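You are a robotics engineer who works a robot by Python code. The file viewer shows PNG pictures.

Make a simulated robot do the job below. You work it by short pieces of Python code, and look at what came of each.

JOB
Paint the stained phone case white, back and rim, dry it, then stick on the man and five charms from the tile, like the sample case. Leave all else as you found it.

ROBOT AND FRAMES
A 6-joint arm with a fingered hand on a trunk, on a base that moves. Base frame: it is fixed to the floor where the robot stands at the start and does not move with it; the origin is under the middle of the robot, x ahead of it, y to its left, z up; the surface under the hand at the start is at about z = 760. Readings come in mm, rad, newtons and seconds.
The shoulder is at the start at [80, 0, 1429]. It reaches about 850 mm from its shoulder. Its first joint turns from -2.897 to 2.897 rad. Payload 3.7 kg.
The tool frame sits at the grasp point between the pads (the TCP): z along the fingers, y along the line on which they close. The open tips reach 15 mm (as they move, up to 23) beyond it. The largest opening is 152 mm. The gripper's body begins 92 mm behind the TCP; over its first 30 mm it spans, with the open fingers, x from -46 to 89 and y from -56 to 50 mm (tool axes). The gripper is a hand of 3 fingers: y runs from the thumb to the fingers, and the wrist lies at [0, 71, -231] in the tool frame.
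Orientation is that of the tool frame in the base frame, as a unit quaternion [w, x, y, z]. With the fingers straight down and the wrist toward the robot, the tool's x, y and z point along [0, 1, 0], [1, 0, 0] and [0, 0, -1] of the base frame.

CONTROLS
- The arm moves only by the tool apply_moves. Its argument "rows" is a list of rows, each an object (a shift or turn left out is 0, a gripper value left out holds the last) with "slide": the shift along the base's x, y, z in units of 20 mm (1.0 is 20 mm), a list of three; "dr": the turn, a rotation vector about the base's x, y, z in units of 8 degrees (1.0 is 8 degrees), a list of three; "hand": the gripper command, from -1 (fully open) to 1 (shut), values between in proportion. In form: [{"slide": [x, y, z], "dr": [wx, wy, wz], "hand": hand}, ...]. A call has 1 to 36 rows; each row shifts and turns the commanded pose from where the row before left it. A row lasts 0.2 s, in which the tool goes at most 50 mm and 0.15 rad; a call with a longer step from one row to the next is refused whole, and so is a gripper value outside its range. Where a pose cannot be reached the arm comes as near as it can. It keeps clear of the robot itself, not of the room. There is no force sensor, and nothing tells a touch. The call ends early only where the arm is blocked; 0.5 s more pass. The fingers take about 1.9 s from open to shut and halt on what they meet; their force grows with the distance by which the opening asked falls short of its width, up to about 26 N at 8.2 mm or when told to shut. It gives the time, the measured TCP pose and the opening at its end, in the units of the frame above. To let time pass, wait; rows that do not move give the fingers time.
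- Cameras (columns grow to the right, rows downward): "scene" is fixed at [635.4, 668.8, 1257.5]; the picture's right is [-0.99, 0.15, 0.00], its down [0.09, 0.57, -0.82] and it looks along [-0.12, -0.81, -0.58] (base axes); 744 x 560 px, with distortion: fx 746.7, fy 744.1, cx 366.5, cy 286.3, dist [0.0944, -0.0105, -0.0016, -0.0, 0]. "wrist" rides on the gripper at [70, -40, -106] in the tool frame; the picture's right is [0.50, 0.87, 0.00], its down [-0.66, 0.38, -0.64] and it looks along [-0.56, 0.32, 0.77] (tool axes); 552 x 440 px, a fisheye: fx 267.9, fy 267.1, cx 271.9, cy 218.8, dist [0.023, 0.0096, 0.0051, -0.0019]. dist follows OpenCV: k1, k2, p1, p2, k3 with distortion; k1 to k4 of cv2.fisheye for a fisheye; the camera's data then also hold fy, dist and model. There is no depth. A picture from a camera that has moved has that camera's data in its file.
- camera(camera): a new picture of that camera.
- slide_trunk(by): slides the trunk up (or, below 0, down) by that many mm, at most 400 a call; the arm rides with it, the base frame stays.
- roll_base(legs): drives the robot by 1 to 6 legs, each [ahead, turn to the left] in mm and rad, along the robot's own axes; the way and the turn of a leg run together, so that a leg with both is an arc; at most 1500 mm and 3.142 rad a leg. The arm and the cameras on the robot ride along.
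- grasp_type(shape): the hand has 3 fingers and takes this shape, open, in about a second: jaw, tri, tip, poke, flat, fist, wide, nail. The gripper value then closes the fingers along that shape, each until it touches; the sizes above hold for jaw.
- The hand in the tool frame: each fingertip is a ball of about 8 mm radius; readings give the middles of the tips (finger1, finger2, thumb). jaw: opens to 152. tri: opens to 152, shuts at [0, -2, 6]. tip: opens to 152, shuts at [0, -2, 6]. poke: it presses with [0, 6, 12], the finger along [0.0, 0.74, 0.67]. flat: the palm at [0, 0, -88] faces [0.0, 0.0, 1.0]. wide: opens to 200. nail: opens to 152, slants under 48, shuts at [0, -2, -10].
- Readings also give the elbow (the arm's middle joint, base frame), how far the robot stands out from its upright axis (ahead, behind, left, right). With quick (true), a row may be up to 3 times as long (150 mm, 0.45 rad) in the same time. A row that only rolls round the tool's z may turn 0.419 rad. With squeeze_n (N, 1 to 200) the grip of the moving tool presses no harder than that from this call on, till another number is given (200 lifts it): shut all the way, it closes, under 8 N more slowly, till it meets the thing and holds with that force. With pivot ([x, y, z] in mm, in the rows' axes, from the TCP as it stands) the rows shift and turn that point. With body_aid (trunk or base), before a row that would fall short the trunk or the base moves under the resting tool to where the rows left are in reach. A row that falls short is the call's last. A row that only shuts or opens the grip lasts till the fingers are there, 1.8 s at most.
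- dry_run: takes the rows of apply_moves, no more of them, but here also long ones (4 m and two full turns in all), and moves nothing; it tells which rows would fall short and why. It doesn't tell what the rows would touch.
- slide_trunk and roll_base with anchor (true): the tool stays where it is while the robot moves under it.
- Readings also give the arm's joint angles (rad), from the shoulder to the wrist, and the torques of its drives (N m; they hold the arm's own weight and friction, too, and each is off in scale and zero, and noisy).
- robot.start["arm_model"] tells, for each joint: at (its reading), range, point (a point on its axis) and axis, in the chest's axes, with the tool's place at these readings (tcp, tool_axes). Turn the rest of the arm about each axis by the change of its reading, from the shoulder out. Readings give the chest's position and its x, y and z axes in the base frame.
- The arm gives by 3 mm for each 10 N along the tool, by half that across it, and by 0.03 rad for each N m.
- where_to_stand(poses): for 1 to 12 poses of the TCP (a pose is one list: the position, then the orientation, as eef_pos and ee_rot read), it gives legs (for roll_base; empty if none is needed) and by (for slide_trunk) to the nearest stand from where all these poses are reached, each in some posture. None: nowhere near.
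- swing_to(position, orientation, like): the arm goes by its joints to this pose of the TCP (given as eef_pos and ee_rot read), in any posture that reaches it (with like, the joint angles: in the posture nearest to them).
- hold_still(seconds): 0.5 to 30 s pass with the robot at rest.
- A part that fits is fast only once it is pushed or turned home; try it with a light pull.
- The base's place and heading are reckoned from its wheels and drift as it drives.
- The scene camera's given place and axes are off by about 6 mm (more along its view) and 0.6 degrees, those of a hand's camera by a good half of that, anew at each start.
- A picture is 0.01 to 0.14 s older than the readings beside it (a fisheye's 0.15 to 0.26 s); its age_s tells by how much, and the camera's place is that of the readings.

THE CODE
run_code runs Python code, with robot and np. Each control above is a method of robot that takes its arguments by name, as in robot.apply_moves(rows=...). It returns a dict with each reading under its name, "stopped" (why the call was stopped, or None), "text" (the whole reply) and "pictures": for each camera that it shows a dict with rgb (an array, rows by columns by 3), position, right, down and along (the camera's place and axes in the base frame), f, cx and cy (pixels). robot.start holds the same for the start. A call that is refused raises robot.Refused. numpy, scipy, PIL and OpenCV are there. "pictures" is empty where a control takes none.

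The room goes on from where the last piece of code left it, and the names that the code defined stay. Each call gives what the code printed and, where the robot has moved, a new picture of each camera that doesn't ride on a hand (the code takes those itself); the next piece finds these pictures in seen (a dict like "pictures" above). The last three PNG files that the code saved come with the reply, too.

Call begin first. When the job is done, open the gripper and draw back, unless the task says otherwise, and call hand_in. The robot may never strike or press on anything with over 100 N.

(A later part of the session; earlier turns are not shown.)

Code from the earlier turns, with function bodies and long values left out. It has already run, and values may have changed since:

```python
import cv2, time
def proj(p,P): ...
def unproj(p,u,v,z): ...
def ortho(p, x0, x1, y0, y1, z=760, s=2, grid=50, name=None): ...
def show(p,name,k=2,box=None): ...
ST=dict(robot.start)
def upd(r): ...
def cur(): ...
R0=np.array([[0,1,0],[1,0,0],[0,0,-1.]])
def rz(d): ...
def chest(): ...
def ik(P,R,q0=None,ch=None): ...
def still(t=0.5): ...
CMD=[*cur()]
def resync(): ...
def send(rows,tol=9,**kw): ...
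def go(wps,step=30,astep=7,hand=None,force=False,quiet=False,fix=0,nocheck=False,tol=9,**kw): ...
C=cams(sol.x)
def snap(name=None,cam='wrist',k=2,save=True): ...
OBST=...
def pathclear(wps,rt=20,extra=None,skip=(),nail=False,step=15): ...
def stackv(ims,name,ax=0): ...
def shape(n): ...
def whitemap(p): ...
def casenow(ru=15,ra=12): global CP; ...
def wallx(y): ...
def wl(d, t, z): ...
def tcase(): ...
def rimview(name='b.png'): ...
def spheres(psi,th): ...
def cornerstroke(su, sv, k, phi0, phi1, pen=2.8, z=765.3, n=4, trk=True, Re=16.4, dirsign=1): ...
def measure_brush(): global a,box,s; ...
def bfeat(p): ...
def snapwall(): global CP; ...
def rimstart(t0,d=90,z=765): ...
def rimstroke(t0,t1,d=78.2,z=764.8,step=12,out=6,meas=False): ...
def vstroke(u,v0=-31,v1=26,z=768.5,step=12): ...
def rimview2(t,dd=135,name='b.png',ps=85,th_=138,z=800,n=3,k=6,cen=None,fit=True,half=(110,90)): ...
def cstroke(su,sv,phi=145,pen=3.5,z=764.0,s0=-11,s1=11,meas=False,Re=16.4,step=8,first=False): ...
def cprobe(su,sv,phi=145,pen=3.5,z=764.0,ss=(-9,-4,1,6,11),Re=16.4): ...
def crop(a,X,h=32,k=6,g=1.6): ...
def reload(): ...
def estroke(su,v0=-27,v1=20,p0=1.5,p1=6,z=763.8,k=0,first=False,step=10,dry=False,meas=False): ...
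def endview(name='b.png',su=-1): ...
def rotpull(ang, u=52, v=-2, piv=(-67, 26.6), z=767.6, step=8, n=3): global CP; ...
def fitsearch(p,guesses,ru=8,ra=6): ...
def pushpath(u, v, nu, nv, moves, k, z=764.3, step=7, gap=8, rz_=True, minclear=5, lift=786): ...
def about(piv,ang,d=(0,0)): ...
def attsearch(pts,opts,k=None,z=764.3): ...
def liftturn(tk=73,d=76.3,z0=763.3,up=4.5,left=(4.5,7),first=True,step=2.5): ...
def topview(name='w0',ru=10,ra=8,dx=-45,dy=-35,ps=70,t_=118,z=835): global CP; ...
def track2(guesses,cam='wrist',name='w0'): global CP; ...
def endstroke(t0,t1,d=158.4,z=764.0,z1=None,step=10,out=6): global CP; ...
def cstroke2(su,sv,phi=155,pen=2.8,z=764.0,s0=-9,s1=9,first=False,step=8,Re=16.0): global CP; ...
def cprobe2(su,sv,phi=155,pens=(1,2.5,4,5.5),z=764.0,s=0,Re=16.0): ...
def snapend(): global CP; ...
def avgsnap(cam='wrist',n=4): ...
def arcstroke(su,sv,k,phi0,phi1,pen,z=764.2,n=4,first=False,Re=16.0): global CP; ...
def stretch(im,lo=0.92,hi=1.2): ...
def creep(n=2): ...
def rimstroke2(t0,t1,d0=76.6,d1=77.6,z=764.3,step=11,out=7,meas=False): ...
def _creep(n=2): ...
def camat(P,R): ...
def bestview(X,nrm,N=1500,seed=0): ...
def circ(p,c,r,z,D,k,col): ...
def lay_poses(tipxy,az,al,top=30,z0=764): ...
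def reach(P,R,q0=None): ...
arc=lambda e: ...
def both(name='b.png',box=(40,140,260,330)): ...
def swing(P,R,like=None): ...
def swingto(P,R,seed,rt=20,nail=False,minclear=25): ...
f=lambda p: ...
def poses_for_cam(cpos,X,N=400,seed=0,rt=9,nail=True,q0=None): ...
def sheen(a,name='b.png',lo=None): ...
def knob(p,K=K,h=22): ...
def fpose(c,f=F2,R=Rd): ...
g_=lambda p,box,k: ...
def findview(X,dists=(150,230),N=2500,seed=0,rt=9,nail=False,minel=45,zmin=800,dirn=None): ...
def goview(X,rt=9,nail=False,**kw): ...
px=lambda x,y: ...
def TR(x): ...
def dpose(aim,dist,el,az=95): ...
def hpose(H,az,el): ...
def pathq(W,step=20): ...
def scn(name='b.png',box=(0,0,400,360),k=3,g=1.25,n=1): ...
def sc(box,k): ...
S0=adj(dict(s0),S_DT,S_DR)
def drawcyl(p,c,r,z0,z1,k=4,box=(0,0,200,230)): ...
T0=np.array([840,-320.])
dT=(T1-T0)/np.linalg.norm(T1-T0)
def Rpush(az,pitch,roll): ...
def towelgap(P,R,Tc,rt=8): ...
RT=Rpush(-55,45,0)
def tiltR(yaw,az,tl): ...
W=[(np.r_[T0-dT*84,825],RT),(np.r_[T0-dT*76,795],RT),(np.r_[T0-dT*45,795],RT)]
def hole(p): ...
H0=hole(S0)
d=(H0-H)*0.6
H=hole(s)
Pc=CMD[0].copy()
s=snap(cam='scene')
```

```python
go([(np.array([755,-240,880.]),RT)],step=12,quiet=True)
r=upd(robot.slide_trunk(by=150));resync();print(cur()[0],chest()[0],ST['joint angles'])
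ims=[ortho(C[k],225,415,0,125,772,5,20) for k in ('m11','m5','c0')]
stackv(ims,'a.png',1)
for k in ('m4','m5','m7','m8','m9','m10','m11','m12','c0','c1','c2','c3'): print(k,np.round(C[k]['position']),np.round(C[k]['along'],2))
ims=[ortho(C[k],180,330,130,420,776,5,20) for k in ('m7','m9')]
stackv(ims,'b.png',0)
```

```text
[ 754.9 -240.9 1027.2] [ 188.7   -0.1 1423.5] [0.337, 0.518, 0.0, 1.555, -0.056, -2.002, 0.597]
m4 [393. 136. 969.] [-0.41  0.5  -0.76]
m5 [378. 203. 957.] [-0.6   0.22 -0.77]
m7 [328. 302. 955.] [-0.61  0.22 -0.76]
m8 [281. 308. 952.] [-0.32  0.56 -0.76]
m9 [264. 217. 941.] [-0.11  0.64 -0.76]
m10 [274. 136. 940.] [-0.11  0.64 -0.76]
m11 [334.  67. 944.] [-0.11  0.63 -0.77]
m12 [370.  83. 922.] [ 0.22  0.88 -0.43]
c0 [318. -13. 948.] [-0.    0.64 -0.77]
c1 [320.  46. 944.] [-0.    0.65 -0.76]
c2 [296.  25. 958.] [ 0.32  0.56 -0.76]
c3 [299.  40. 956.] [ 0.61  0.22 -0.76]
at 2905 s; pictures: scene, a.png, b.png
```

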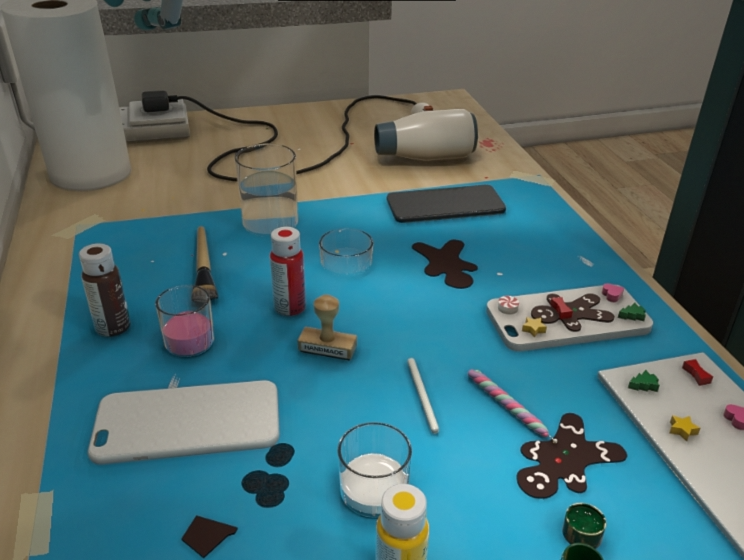

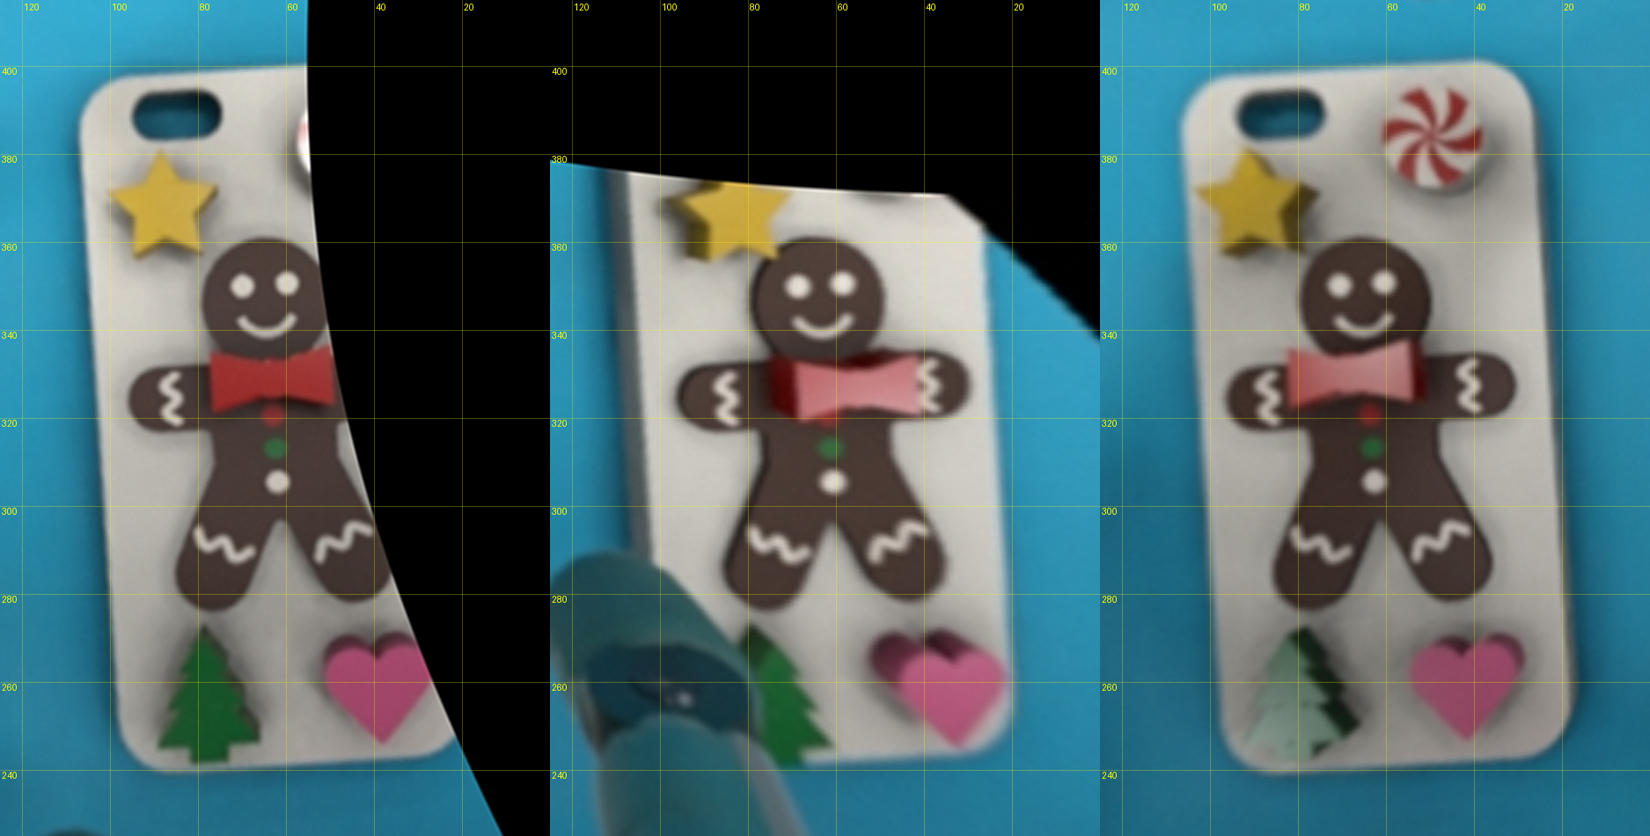

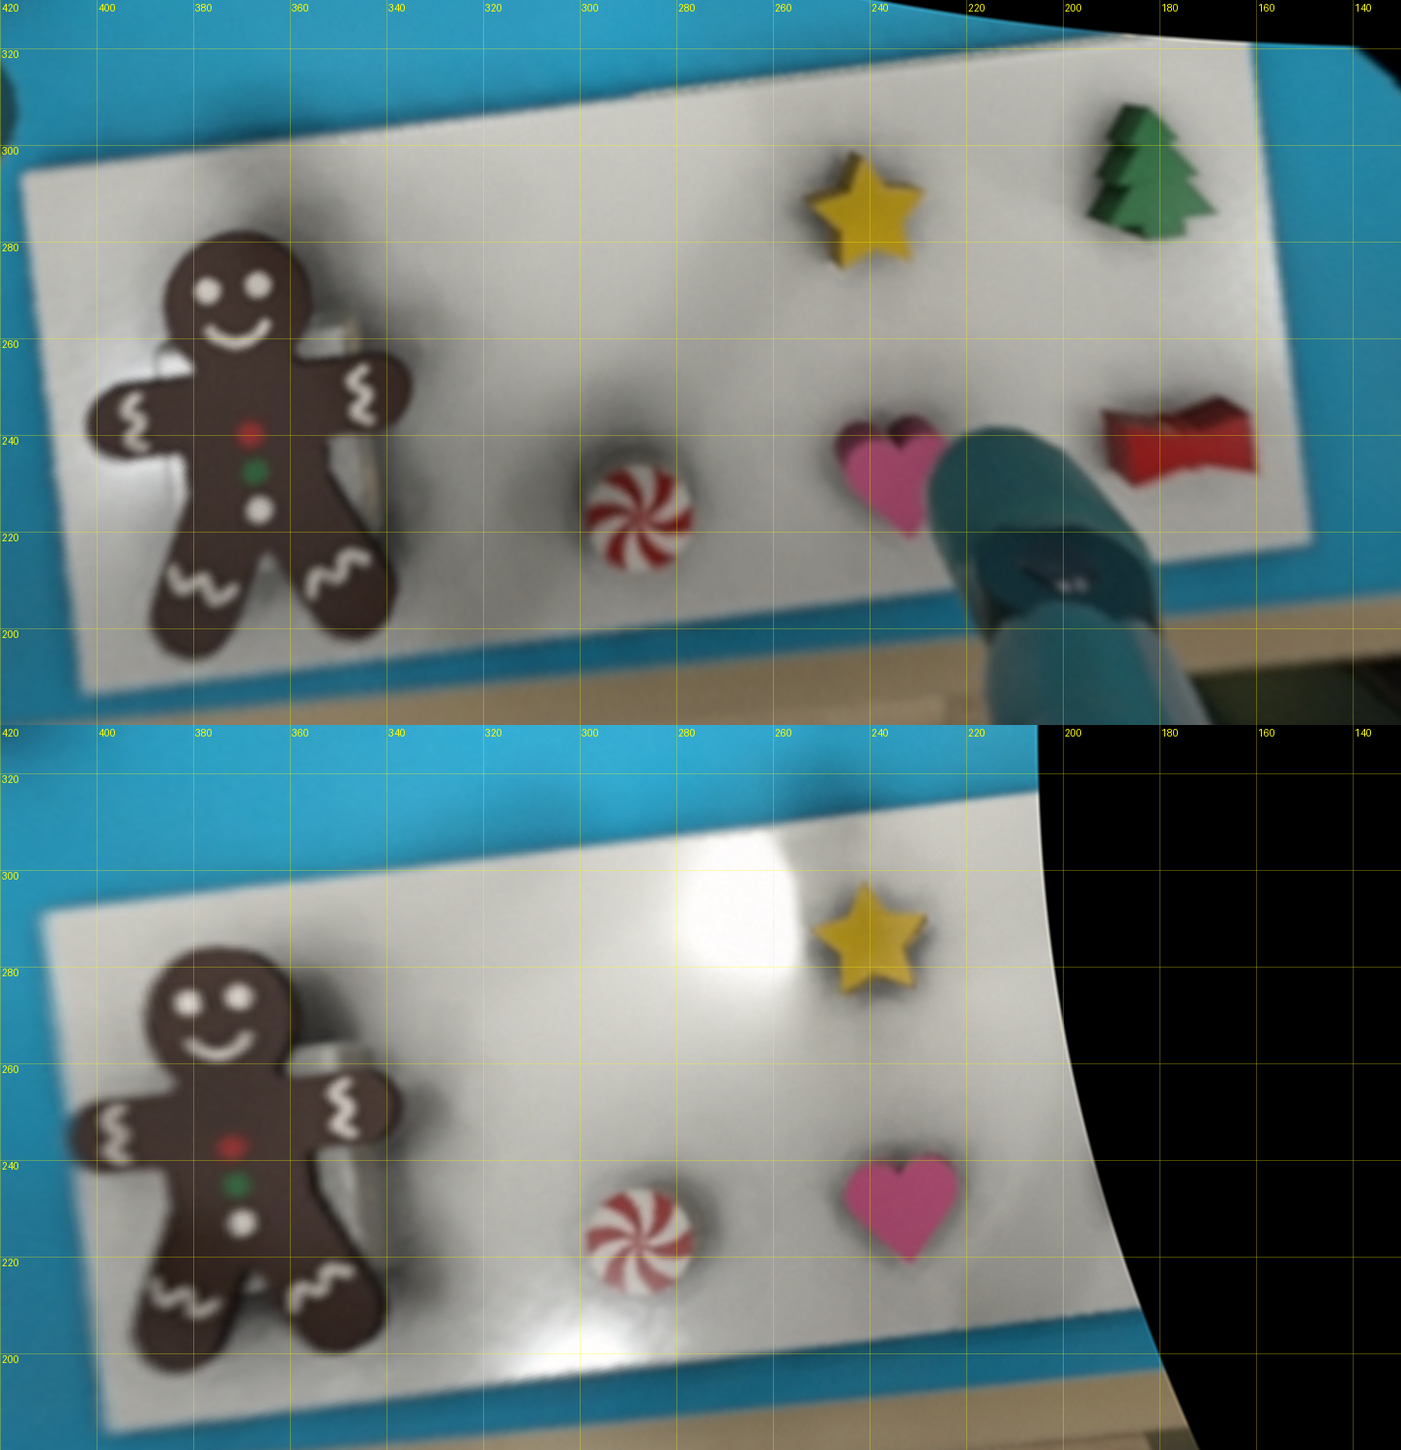

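```python
G=np.array([260,925,780.])
for k,p in C.items():
    if isinstance(p,dict) and 'position' in p and p['rgb'].shape[0]==440:
        v=G-p['position'];d=np.linalg.norm(v);an=np.degrees(np.arccos(v@p['along']/d))
        if an<55: print(k,round(d),round(an),np.round(proj(p,G)))
for k in ('m12','m13','m16','m17','m18'): print(k,np.round(C[k]['position']),np.round(C[k]['along'],2))
stackv([np.hstack([C[k]['rgb'] for k in ('m12','m13','m16')]),np.hstack([C[k]['rgb'] for k in ('m17','m18','m8')])],'a.png')
```

```text
c0 955 40 [288. 407.]
c1 896 39 [291. 402.]
c2 918 47 [430. 376.]
k1 966 43 [412. 370.]
k2 912 37 [337. 381.]
k3 822 39 [390. 359.]
k4 1015 49 [460. 355.]
k5 1148 49 [458. 363.]
k6 1203 54 [497. 350.]
m1 971 38 [360. 376.]
m2 858 37 [333. 380.]
m3 770 38 [161. 362.]
m4 822 44 [123. 366.]
m8 641 41 [137. 358.]
m9 726 38 [224. 391.]
m10 805 39 [227. 398.]
m11 876 39 [246. 403.]
m12 861 26 [383. 270.]
m13 757 54 [518. 143.]
b1 1236 44 [222. 422.]
b2 1233 46 [221. 429.]
b3 1233 46 [222. 431.]
b4 1234 45 [223. 425.]
b6 1233 46 [220. 430.]
b7 1232 46 [220. 430.]
b8 1236 44 [220. 423.]
b9 1229 46 [241. 436.]
b10 1231 46 [241. 436.]
b11 1231 45 [242. 432.]
b12 1231 45 [242. 432.]
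b13 1231 45 [242. 432.]
x 1397 45 [271. 433.]
bm 921 52 [ 60. 350.]
sheen0 1034 21 [300. 313.]
d3 1441 39 [276. 405.]
d4 1434 43 [271. 420.]
d5 1445 43 [284. 423.]
d6 1435 43 [260. 422.]
d7 1431 43 [271. 421.]
sock 1543 50 [377. 436.]
dg0 1396 45 [271. 433.]
dg1 1398 45 [270. 430.]
dg2 1397 44 [271. 425.]
dg3 1397 44 [271. 425.]
dk0 1407 41 [269. 411.]
dk1 1405 41 [268. 414.]
dk2 1409 42 [261. 416.]
dk3 1410 42 [275. 416.]
dk4 1373 41 [268. 413.]
dk5 1443 42 [254. 418.]
dk6 1470 43 [250. 419.]
dk7 1493 43 [266. 422.]
dk8 1481 43 [281. 420.]
dk9 1441 42 [279. 418.]
dk10 1450 43 [266. 422.]
dkoff 1427 42 [268. 419.]
m12 [370.  83. 922.] [ 0.22  0.88 -0.43]
m13 [319. 188. 942.] [ 0.61  0.53 -0.6 ]
m16 [396. 233. 975.] [ 0.15 -0.64 -0.75]
m17 [499. 209. 967.] [-0.53 -0.37 -0.76]
m18 [480. 229. 957.] [-0.61 -0.22 -0.76]
at 2905 s; pictures: a.png
```

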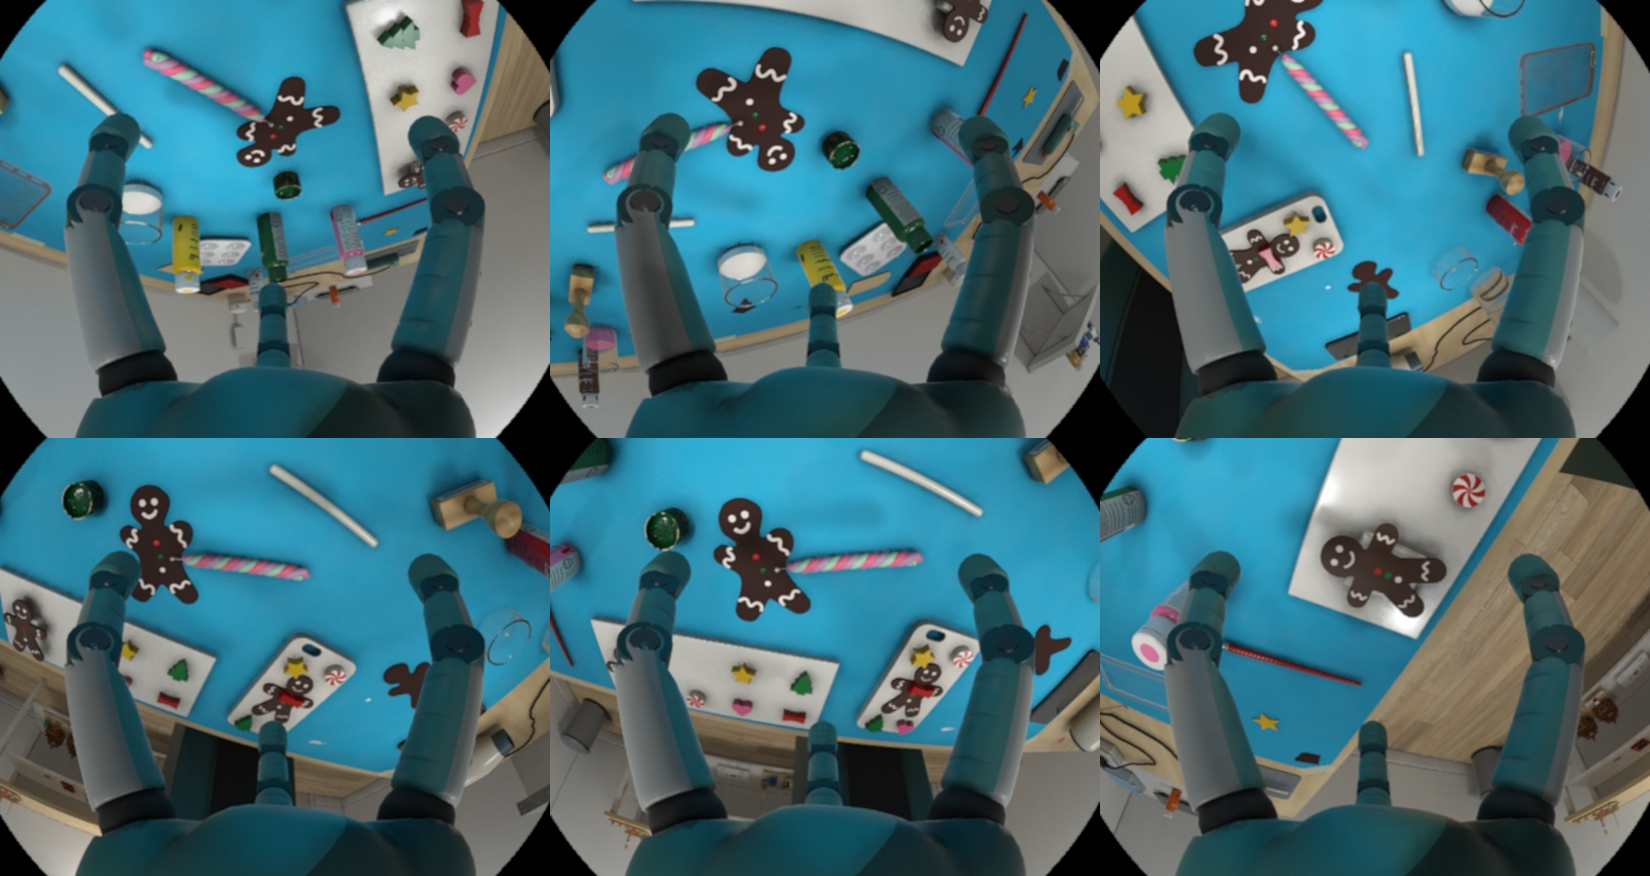

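```python
W=[(np.array([700,-200,1010.]),tiltR(285,-50,50)),(np.array([620,-80,990.]),tiltR(235,-20,38)),(np.array([520,120,980.]),tiltR(195,20,22)),(np.array([420,330,980.]),tiltR(190,60,22))]
print(pathclear(W,20))
for p,e,q in pathq(W)[::5]: print(np.round(p),round(e,1),np.round(q,2))
```

```text
((np.float64(107.7), 'red', 16, array([587., -13., 987.])), np.float64(135.1), array([-0.67, -0.47,  0.  ,  2.1 ,  0.73, -0.42,  3.  ]))
[ 741. -231. 1023.] 0.0 [ 0.34  0.44  0.    1.66 -0.   -1.98  0.67]
[ 685. -178. 1006.] 0.0 [ 0.36  0.14  0.    2.02  0.27 -1.78  1.05]
[ 649. -124.  997.] 0.0 [ 0.42 -0.05  0.    2.18  0.58 -1.58  1.39]
[612. -63. 989.] 0.0 [ 0.41 -0.28  0.    2.28  0.76 -1.24  1.65]
[570.  20. 985.] 0.0 [ 0.03 -0.42  0.    2.4   0.43 -0.97  2.33]
[528. 103. 981.] 19.5 [-0.27 -0.5   0.    2.43  0.14 -0.84  3.  ]
[487. 190. 980.] 67.9 [-0.34 -0.55  0.    2.38  0.4  -0.73  3.  ]
[445. 278. 980.] 111.7 [-0.51 -0.53  0.    2.24  0.6  -0.57  3.  ]
at 2905 s; pictures: none, as the robot has not moved
```

```python
W=[(np.array([720,-150,1010.]),tiltR(335,-25,52)),(np.array([680,100,1000.]),tiltR(15,15,52)),(np.array([540,380,1000.]),tiltR(55,55,52)),(np.array([300,600,980.]),tiltR(90,92,52))]
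print(pathclear(W,20))
for p,e,q in pathq(W)[::6]: print(np.round(p),round(e,1),np.round(q,2))
```

```text
((np.float64(103.1), 'pinkb', 19, array([376., 530., 986.])), np.float64(0.0), array([-1.49,  0.53,  0.  ,  1.3 ,  0.05, -1.62, -0.09]))
[ 749. -226. 1024.] 0.0 [ 0.32  0.46  0.    1.64 -0.06 -2.    0.52]
[ 717. -131. 1009.] 0.0 [ 0.24  0.17  0.    1.98 -0.03 -1.94  0.13]
[ 698.  -15. 1005.] 0.0 [ 0.02  0.06  0.    2.1  -0.01 -1.95  0.03]
[ 680.  100. 1000.] 0.0 [-0.23  0.04  0.    2.11  0.01 -1.94 -0.03]
[ 628.  205. 1000.] 0.0 [-0.52  0.01  0.    2.15  0.   -1.95 -0.01]
[ 575.  310. 1000.] 0.0 [-0.8   0.07  0.    2.07 -0.   -1.93  0.01]
[512. 406. 998.] 0.0 [-1.03  0.17  0.    1.93  0.   -1.89 -0.  ]
[427. 484. 991.] 0.0 [-1.25  0.26  0.    1.78  0.01 -1.83  0.  ]
[342. 561. 984.] 0.0 [-1.42  0.42  0.    1.5   0.03 -1.71 -0.04]
at 2905 s; pictures: none, as the robot has not moved
```

```python
send([{'hand':-0.3}]*2)
go(W,step=35,astep=7)
still();a=avgsnap(n=3);C['g1']=a;show(a,'a.png',2.5)
```

```text
t 2912.9 at [300.1 599.7 982.4] err [ 0.1 -0.3  2.4] aerr [-0.02 -0.08 -0.17] gap 98.7 q [-1.5   0.53  0.    1.3   0.04 -1.62 -0.08]
at 2913 s; pictures: scene, a.png
```

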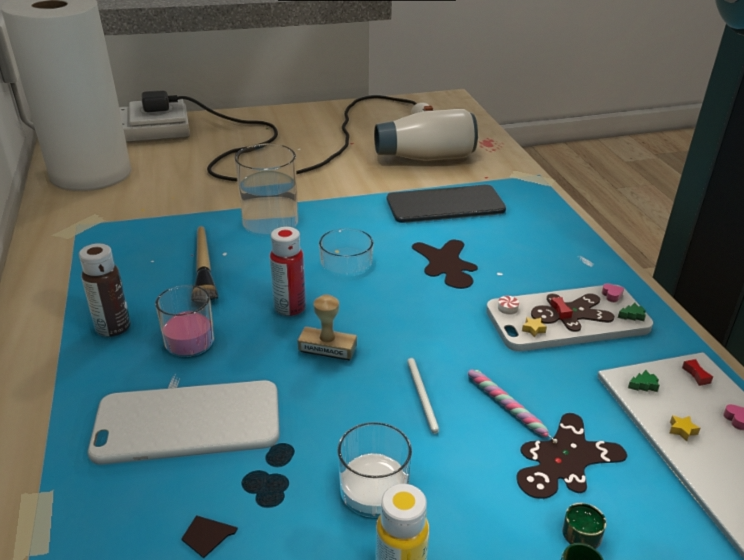

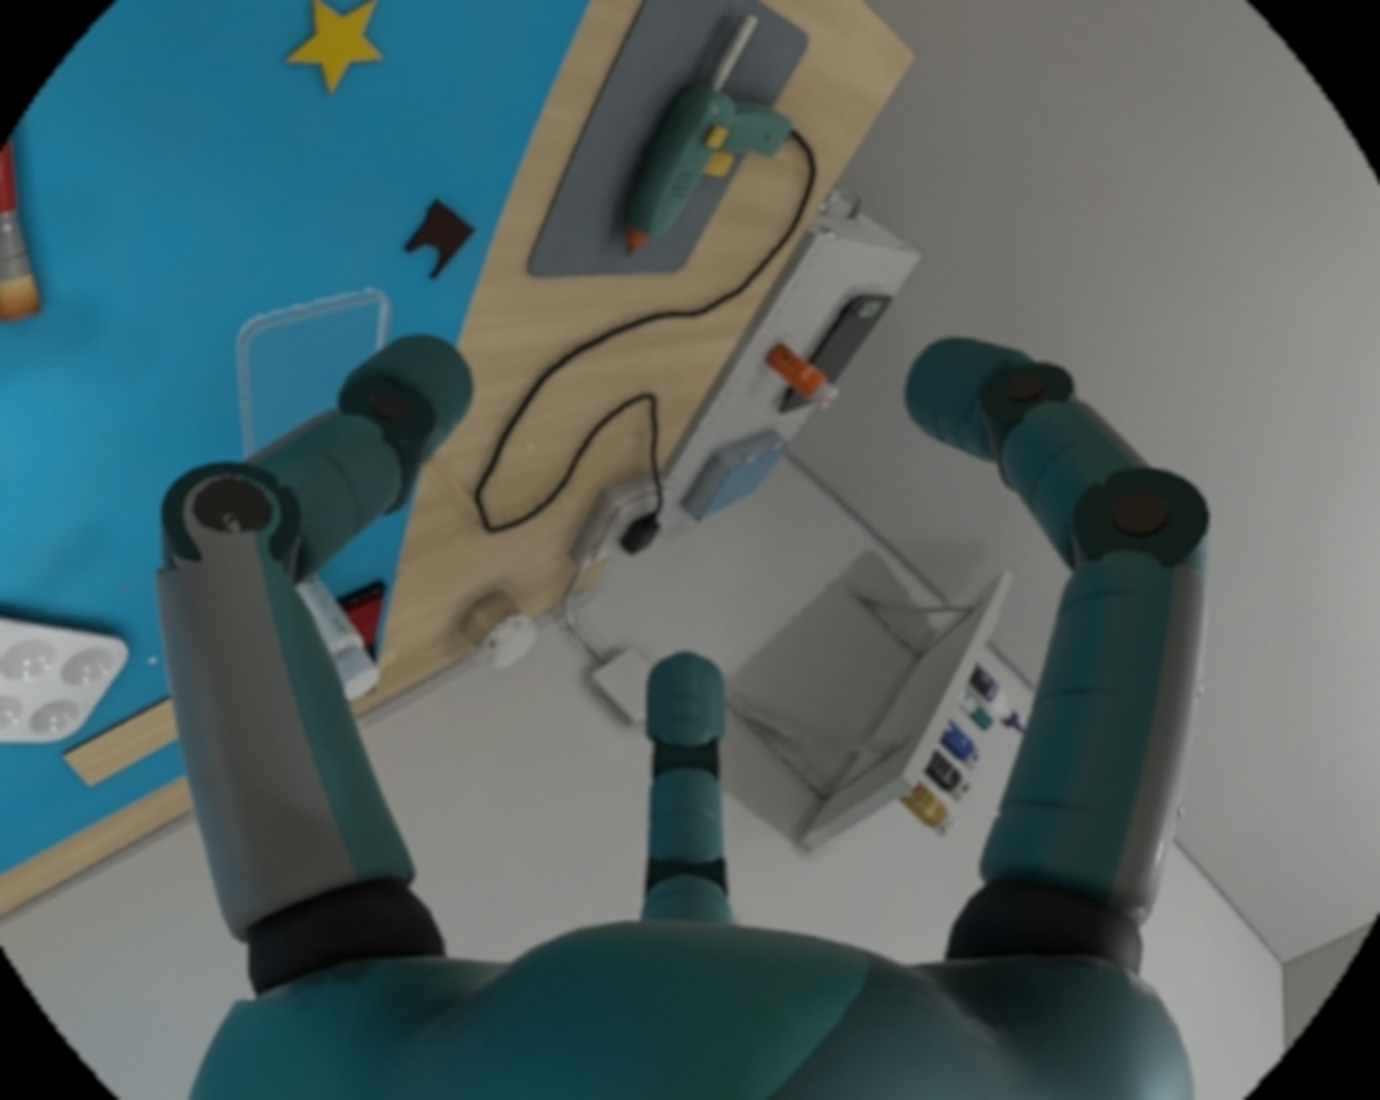

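```python
for P,R in [((280,720,980),tiltR(90,92,55)),((280,760,990),tiltR(90,92,65)),((280,740,970),tiltR(150,92,60)),((280,740,970),tiltR(30,92,60)),((280,760,990),tiltR(30,92,65))]:
    P=np.array(P,float);print(reach(P,R),np.round(proj(camat(P,R),np.array([290,900,780.]))),np.round(camat(P,R)['position']))
```

```text
(np.float64(16.1), [0.24, 0.04, -0.98, -0.06]) [227.  82.] [ 210.  607. 1008.]
(np.float64(32.8), [0.24, 0.06, -0.77, -0.07]) [169.  66.] [210. 644. 999.]
(np.float64(27.6), [0.24, -0.88, -0.76, -0.16]) [257.  29.] [282. 606. 951.]
(np.float64(33.3), [0.24, 0.95, -0.83, 0.09]) [226. 138.] [ 211.  667. 1061.]
(np.float64(38.6), [0.24, 1.0, -0.79, 0.02]) [197. 160.] [ 211.  680. 1075.]
at 2913 s; pictures: none, as the robot has not moved
```

```python
go([(np.array([300,620,1040.]),tiltR(90,92,55))],step=25)
r=upd(robot.slide_trunk(by=-110));resync();print(cur()[0],chest()[0])
cands=[((300,770,930),tiltR(90,92,55)),((320,790,940),tiltR(90,92,58)),((330,770,930),tiltR(60,92,50))]
for P,R in cands:
    P=np.array(P,float);print(reach(P,R),np.round(proj(camat(P,R),np.array([290,900,780.]))),np.round(camat(P,R)['position']))
a=C['g1'];print([np.round(unproj(a,u/2.5,v/2.5,780)) for u,v in [(633,250),(750,18),(785,135),(717,137),(718,165)]])
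```

```text
t 2914.5 at [ 299.4  621.3 1042.7] err [-0.6  1.3  2.7] aerr [-0.05 -0.26 -0.27] gap 98.7 q [-1.5   0.59  0.    1.39  0.04 -1.72 -0.07]
[298.9 620.8 933.2] [ 190.     0.7 1316.6]
(np.float64(38.6), [0.24, 0.05, -1.02, -0.08]) [236.  82.] [230. 657. 958.]
(np.float64(48.7), [0.24, 0.06, -0.96, -0.11]) [218.  55.] [250. 676. 963.]
(np.float64(50.2), [0.24, 0.41, -1.08, 0.11]) [244.  75.] [ 249.  687. 1000.]
[array([329., 834., 780.]), array([174., 816., 780.]), array([220., 922., 780.]), array([243., 851., 780.]), array([259., 869., 780.])]
at 2916 s; pictures: scene
```

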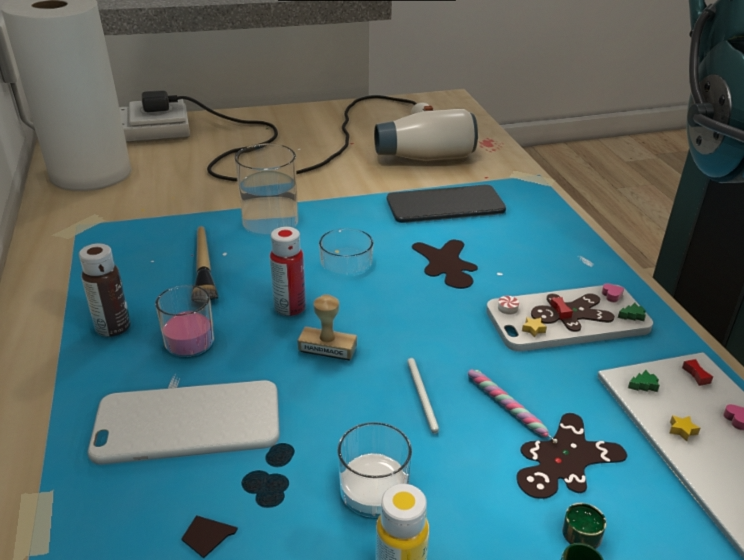

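```python
G=np.array([250,850,785.])
for P,R in [((290,710,930),tiltR(90,92,48)),((290,725,935),tiltR(90,92,52)),((290,700,940),tiltR(60,92,48))]:
    P=np.array(P,float);print(reach(P,R),np.round(proj(camat(P,R),G)),np.round(camat(P,R)['position']))
go([(np.array([290,705,930.]),tiltR(90,92,48))],step=20)
still();a=avgsnap(n=4);C['g2']=a
stackv([crop(a,G,85,8,1.6)],'a.png');show(a,'b.png',2.5)
```

```text
(np.float64(4.6), [0.24, 0.03, -1.25, -0.06]) [278.  71.] [220. 601. 972.]
(np.float64(6.4), [0.24, 0.04, -1.17, -0.07]) [255.  61.] [220. 614. 969.]
(np.float64(0.0), [0.55, 0.38, -1.43, 0.24]) [260.  72.] [ 209.  619. 1013.]
t 2918.2 at [291.2 702.  928. ] err [ 1.2 -3.  -2. ] aerr [0.29 0.19 0.08] gap 98.7 q [-1.52  1.14  0.    0.29  0.04 -1.29 -0.07]
at 2919 s; pictures: scene, a.png, b.png
```

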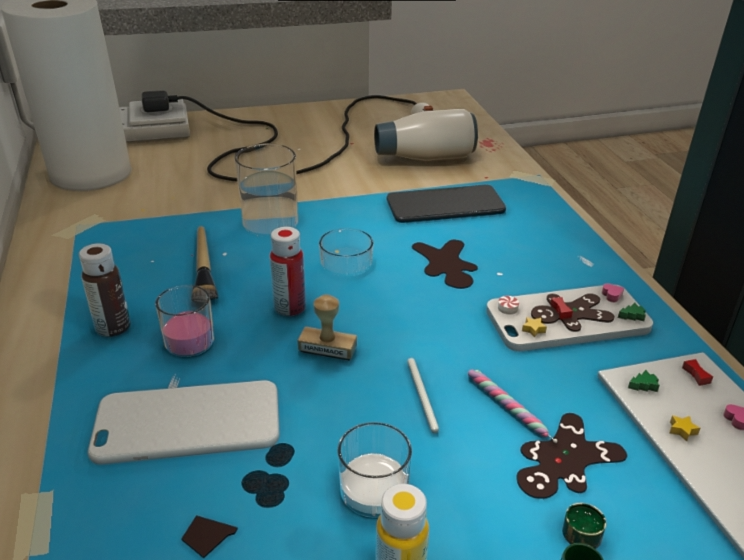

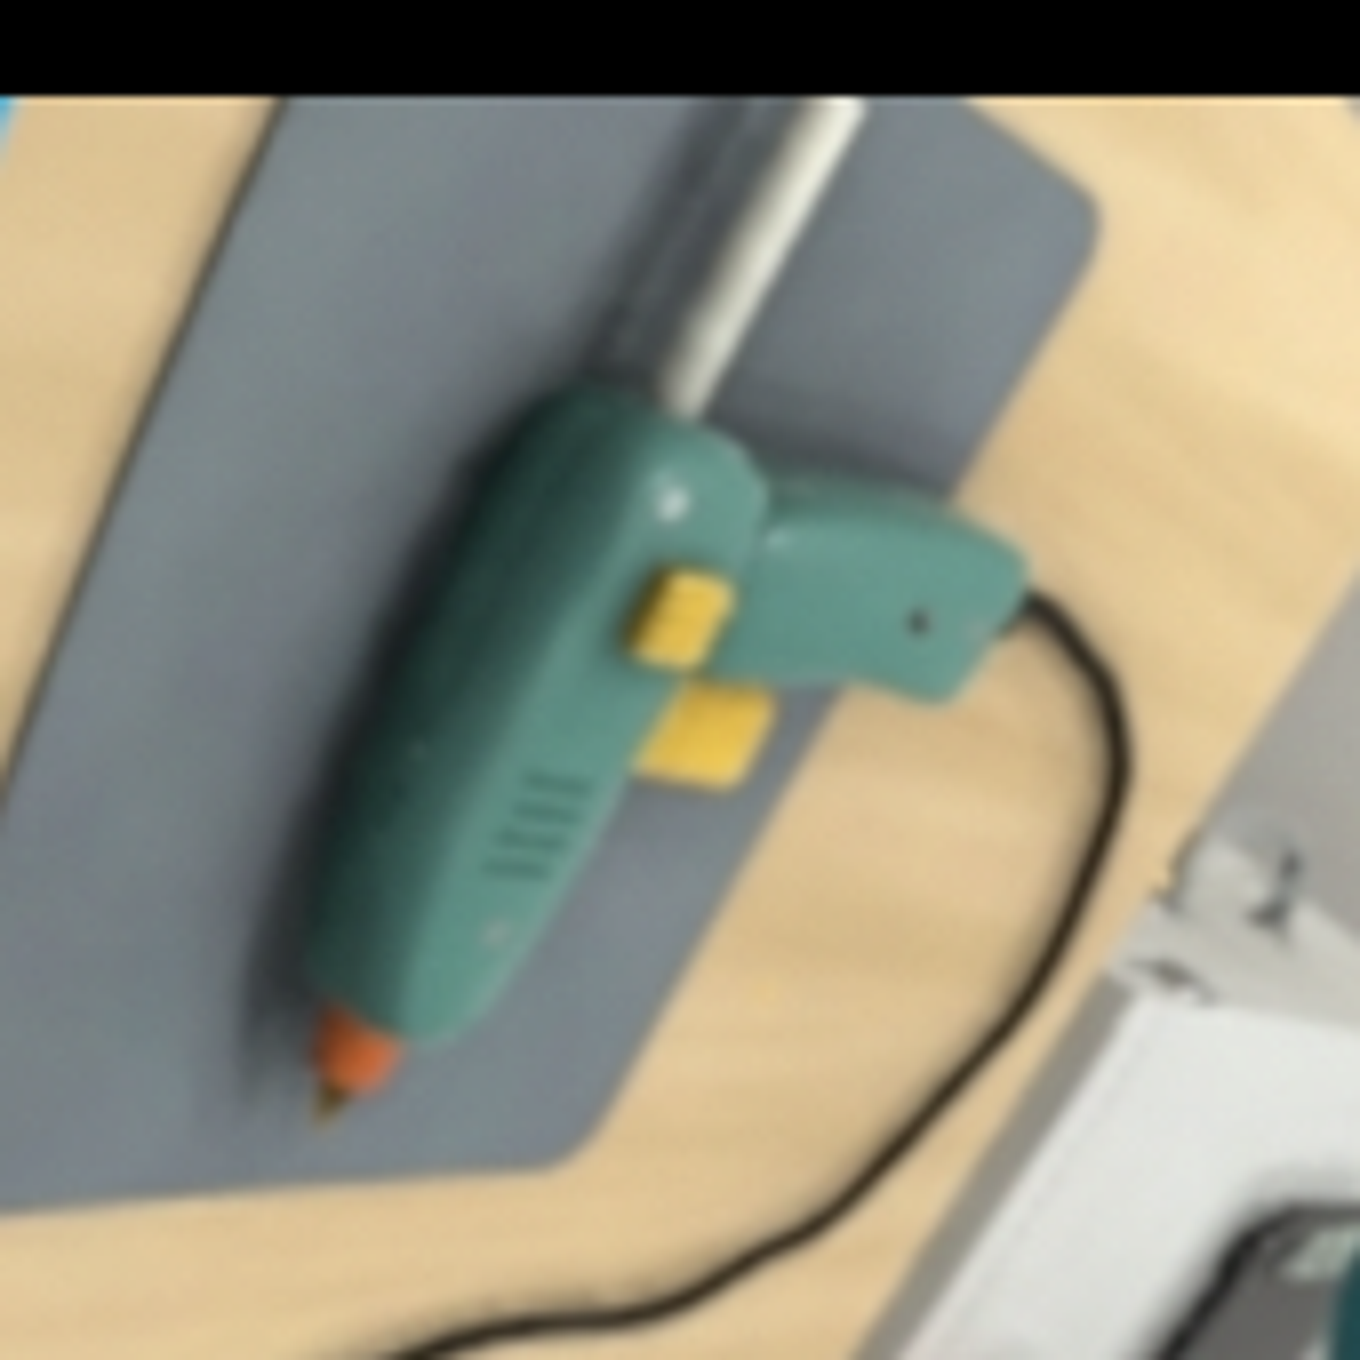

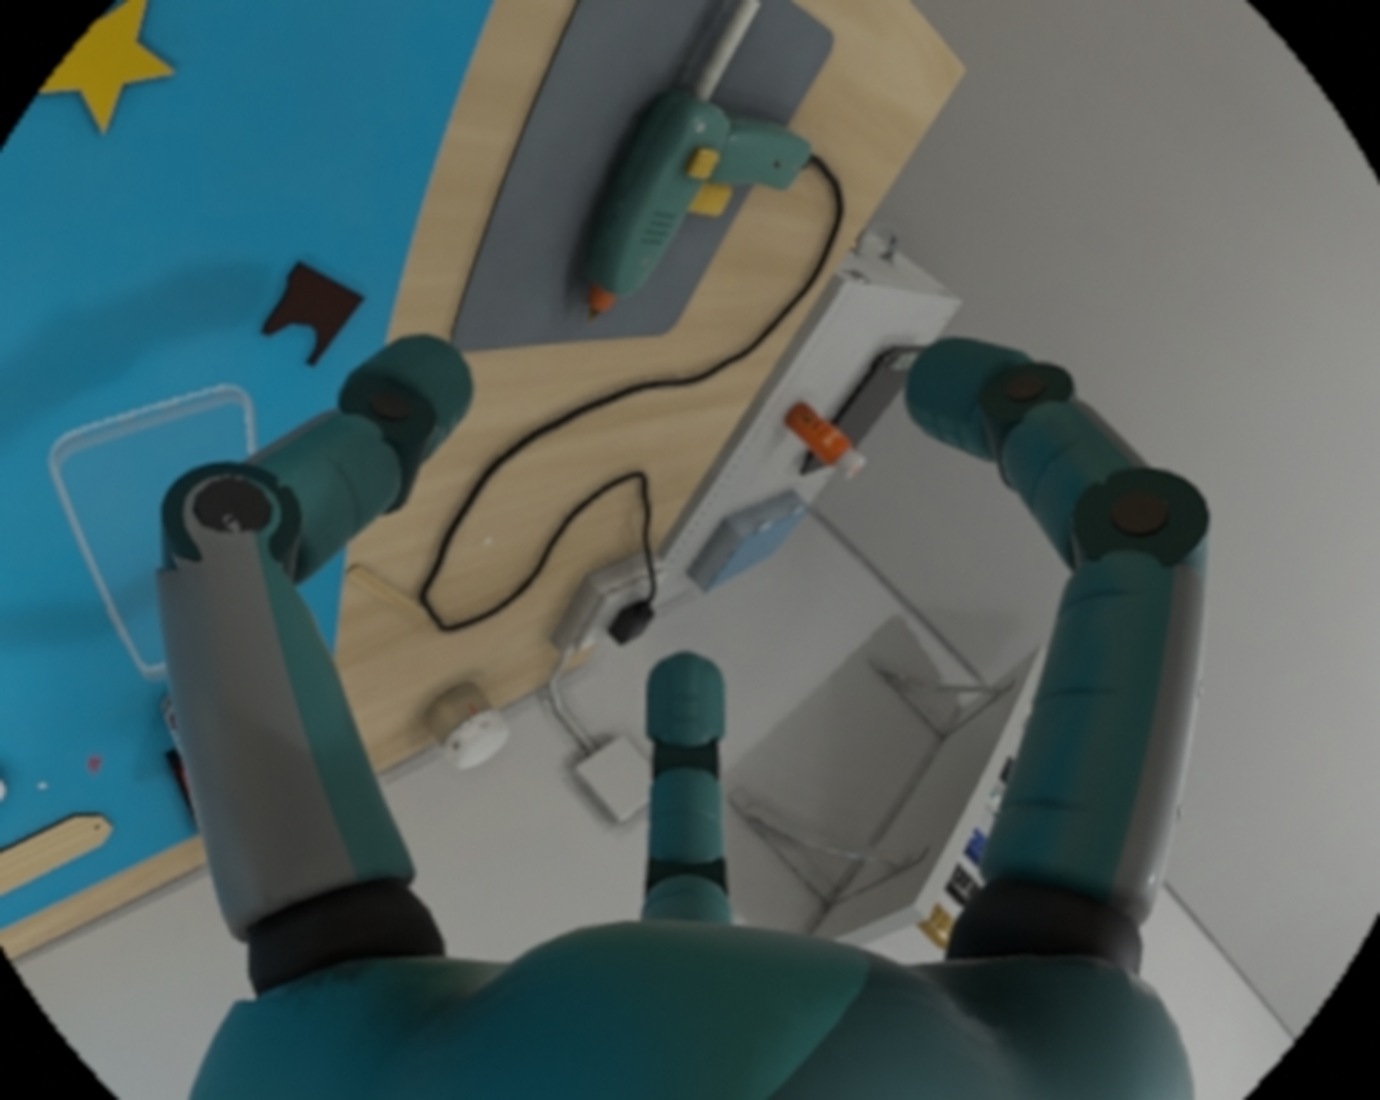

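```python
go([(np.array([300,600,935.]),tiltR(90,92,50))],step=25,quiet=True)
r=upd(robot.slide_trunk(by=110));resync();print(cur()[0],chest()[0])
c,Rc=chest()
PK={'man':(236,368,781),'star':(285,240,768),'tree':(292,183,768),'mint':(223,287,768),'heart':(231,233,768),'bow':(237,175,768)}
PL={'man':(715,165,770),'star':(765,186,770),'tree':(652,186,770),'mint':(778,146,770),'heart':(655,148,770),'bow':(724,165,773)}
def feas(P,yaw,cz):
    R=rz(yaw)@R0;best=None
    aa=np.degrees(np.arctan2(P[1],P[0]-270));rel=(yaw-aa+180)%360-180
    seed=[-np.radians(aa),0.3,0,1.3,0,-1.5,np.clip(-np.radians(rel),-2.9,2.9)]
    q,e=ik(np.array(P,float),R,seed,(np.array([c[0],c[1],cz]),Rc))
    return q if e<0.5 else None
yaws=list(range(0,360,15))
print('yaw      ',' '.join('%3d'%y for y in yaws))
for cz in (1340,1425):
  for nm,D in (('pk',PK),('pl',PL)):
    for k,P in D.items():
        print(cz,nm,k.ljust(5)[:5],' '.join('  %s'%('.' if feas(P,y,cz) is None else ('#' if feas(np.add(P,[0,0,60]),y,cz) is not None else 'o')) for y in yaws))
```

```text
[ 300.7  594.4 1042.4] [ 190.4   -1.  1423.7]
yaw         0  15  30  45  60  75  90 105 120 135 150 165 180 195 210 225 240 255 270 285 300 315 330 345
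1340 pk man     #   o   o   .   .   .   .   .   .   .   .   o   #   #   #   #   #   #   .   #   #   #   #   #
1340 pk star    o   .   .   .   .   .   .   .   .   .   .   o   #   #   #   #   #   #   .   #   #   #   #   #
1340 pk tree    o   .   .   .   .   .   .   .   .   .   .   o   #   #   #   #   #   #   #   #   #   #   #   #
1340 pk mint    #   o   .   .   .   .   .   .   .   .   .   .   o   #   #   #   #   #   #   o   #   #   #   #
1340 pk heart   #   o   .   .   .   .   .   .   .   .   .   .   o   #   #   #   #   #   #   #   #   #   #   #
1340 pk bow     #   o   .   .   .   .   .   .   .   .   .   .   o   o   #   #   #   #   #   #   #   #   #   #
1340 pl man     .   .   .   .   .   .   #   #   #   #   #   #   #   o   #   #   #   #   #   #   #   .   .   .
1340 pl star    .   .   .   .   .   .   .   .   .   #   #   #   #   o   #   #   #   #   .   .   .   .   .   .
1340 pl tree    o   o   o   o   o   o   o   #   #   #   #   #   #   #   .   #   #   #   #   #   #   #   o   o
1340 pl mint    .   .   .   .   .   .   .   .   .   #   #   #   #   .   #   #   #   #   .   .   .   .   .   .
1340 pl heart   .   .   .   .   o   o   o   #   #   #   #   #   #   o   #   #   #   #   #   #   #   o   o   .
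1340 pl bow     .   .   .   .   .   .   .   #   #   #   #   #   #   .   #   #   #   #   #   #   #   .   .   .
1425 pk man     #   #   #   o   o   o   o   o   o   o   #   #   #   #   #   #   #   #   #   #   #   #   #   #
1425 pk star    #   #   o   o   .   .   .   .   o   o   o   #   #   #   #   #   #   #   o   #   #   #   #   #
1425 pk tree    #   o   o   o   .   .   .   .   o   o   o   #   #   #   #   #   #   #   #   #   #   #   #   #
1425 pk mint    #   #   #   o   o   o   o   o   o   o   o   #   #   #   #   #   #   #   #   #   #   #   #   #
1425 pk heart   #   #   #   o   o   .   .   .   .   o   o   o   #   #   #   #   #   #   #   #   #   #   #   #
1425 pk bow     #   #   #   o   o   .   .   .   .   .   o   o   #   #   #   #   #   #   #   #   #   #   #   #
1425 pl man     .   .   .   .   .   .   .   .   .   .   #   #   #   #   #   #   #   .   .   .   .   .   .   .
1425 pl star    .   .   .   .   .   .   .   .   .   .   .   .   .   .   .   .   .   .   .   .   .   .   .   .
1425 pl tree    .   .   .   .   .   .   .   .   #   #   #   #   #   #   o   #   #   #   #   #   .   .   .   .
1425 pl mint    .   .   .   .   .   .   .   .   .   .   .   .   .   .   .   .   .   .   .   .   .   .   .   .
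1425 pl heart   .   .   .   .   .   .   .   #   #   #   #   #   #   #   #   #   #   #   #   #   #   .   .   .
1425 pl bow     .   .   .   .   .   .   .   .   .   .   .   #   #   #   #   #   #   .   .   .   .   .   .   .
at 2922 s; pictures: scene
```

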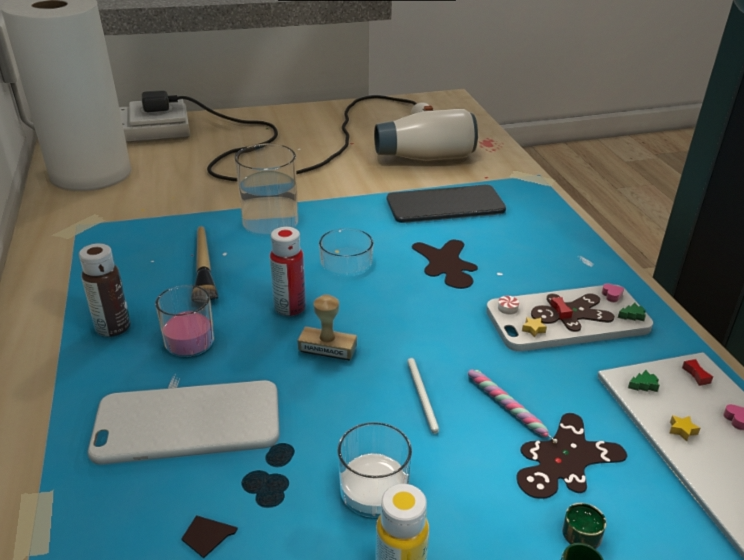

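```python
shape('nail');send([{'hand':0.5}]*2,squeeze_n=5)
W=[(np.array([310,520,980.]),tiltR(120,90,35)),(np.array([320,400,930.]),tiltR(160,90,12)),(np.array([340,280,900.]),rz(185)@R0)]
print(pathclear(W,27,nail=True))
for p,e,q in pathq(W)[::4]: print(np.round(p),round(e,1),np.round(q,2))
```

```text
nail 146.6 [[71.8, 42.1, 5.7], [-71.9, 42.3, 5.9], [0.1, -84.5, 5.5]]
((np.float64(72.3), 'pinkb', 21, array([320., 400., 930.])), np.float64(0.0), array([-1.58, -0.06,  0.  ,  1.95, -0.71, -1.76, -1.84]))
[ 302.  582. 1032.] 0.0 [-1.5   0.57  0.    1.47 -0.02 -1.9  -0.16]
[308. 532. 990.] 0.0 [-1.55  0.49  0.    1.5  -0.29 -1.96 -0.49]
[314. 475. 961.] 0.0 [-1.57  0.39  0.    1.58 -0.49 -1.99 -0.89]
[319. 415. 936.] 0.0 [-1.6   0.28  0.    1.66 -0.66 -1.95 -1.27]
[329. 349. 917.] 0.0 [-1.6   0.12  0.    1.81 -0.71 -1.87 -1.58]
[340. 280. 900.] 0.0 [-1.58 -0.06  0.    1.95 -0.71 -1.76 -1.84]
at 2926 s; pictures: scene
```

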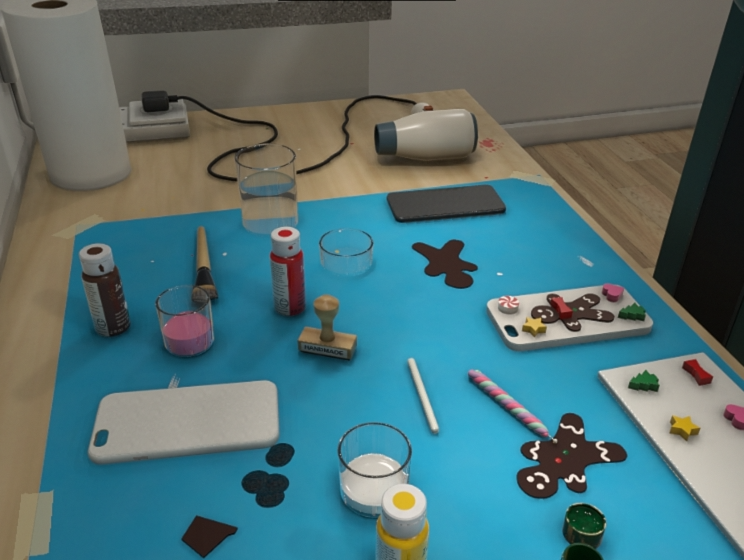

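```python
go(W,step=25)
go([(np.array([420,290,900.]),rz(185)@R0)],step=25)
ims=[];ims2=[];NT={}
for h in (0.0,0.2,0.35,0.5,0.7,1.0):
    send([{'hand':h}]*2);still(.5);NT[h]=np.array(ST['fingertips']);print(h,ST['finger_gap'],ST['fingertips'])
    if h in (0.2,0.5,1.0):
        s=avgsnap('scene',3);a=avgsnap(n=3)
        ims.append(crop(s,cur()[0]+[0,0,15],60,4.5,1.6));ims2.append(crop(a,cur()[0]+[0,0,10],100,2.7,1.8))
stackv([np.hstack(ims),np.hstack(ims2)],'b.png')
```

```text
t 2930.2 at [341.4 281.4 901.3] err [1.4 1.4 1.3] aerr [-0.16 -0.01 -0.22] gap 38.8 q [-1.57 -0.05  0.    1.95 -0.71 -1.76 -1.85]
t 2931.7 at [420.2 290.7 900.6] err [0.2 0.7 0.6] aerr [-0.25  0.07 -0.22] gap 38.8 q [-1.3   0.01  0.    1.88 -0.65 -1.6  -2.04]
0.0 75.8 [[39.8, 23.0, 5.7], [-40.4, 22.9, 5.6], [0.3, -45.9, 5.8]]
0.2 60.0 [[32.5, 19.2, -1.1], [-32.1, 19.0, -1.0], [0.1, -37.6, -1.2]]
0.35 50.1 [[28.3, 16.5, -9.2], [-27.8, 15.8, -9.0], [0.3, -32.8, -9.2]]
0.5 39.2 [[24.2, 14.2, -9.0], [-22.8, 14.2, -10.0], [0.6, -27.3, -10.5]]
0.7 22.2 [[17.3, 10.5, -9.9], [-16.9, 9.8, -9.7], [0.3, -20.2, -9.9]]
1.0 0.0 [[6.1, 4.0, -9.2], [-6.6, 4.3, -9.0], [-0.4, -7.3, -9.9]]
at 2943 s; pictures: scene, b.png
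```

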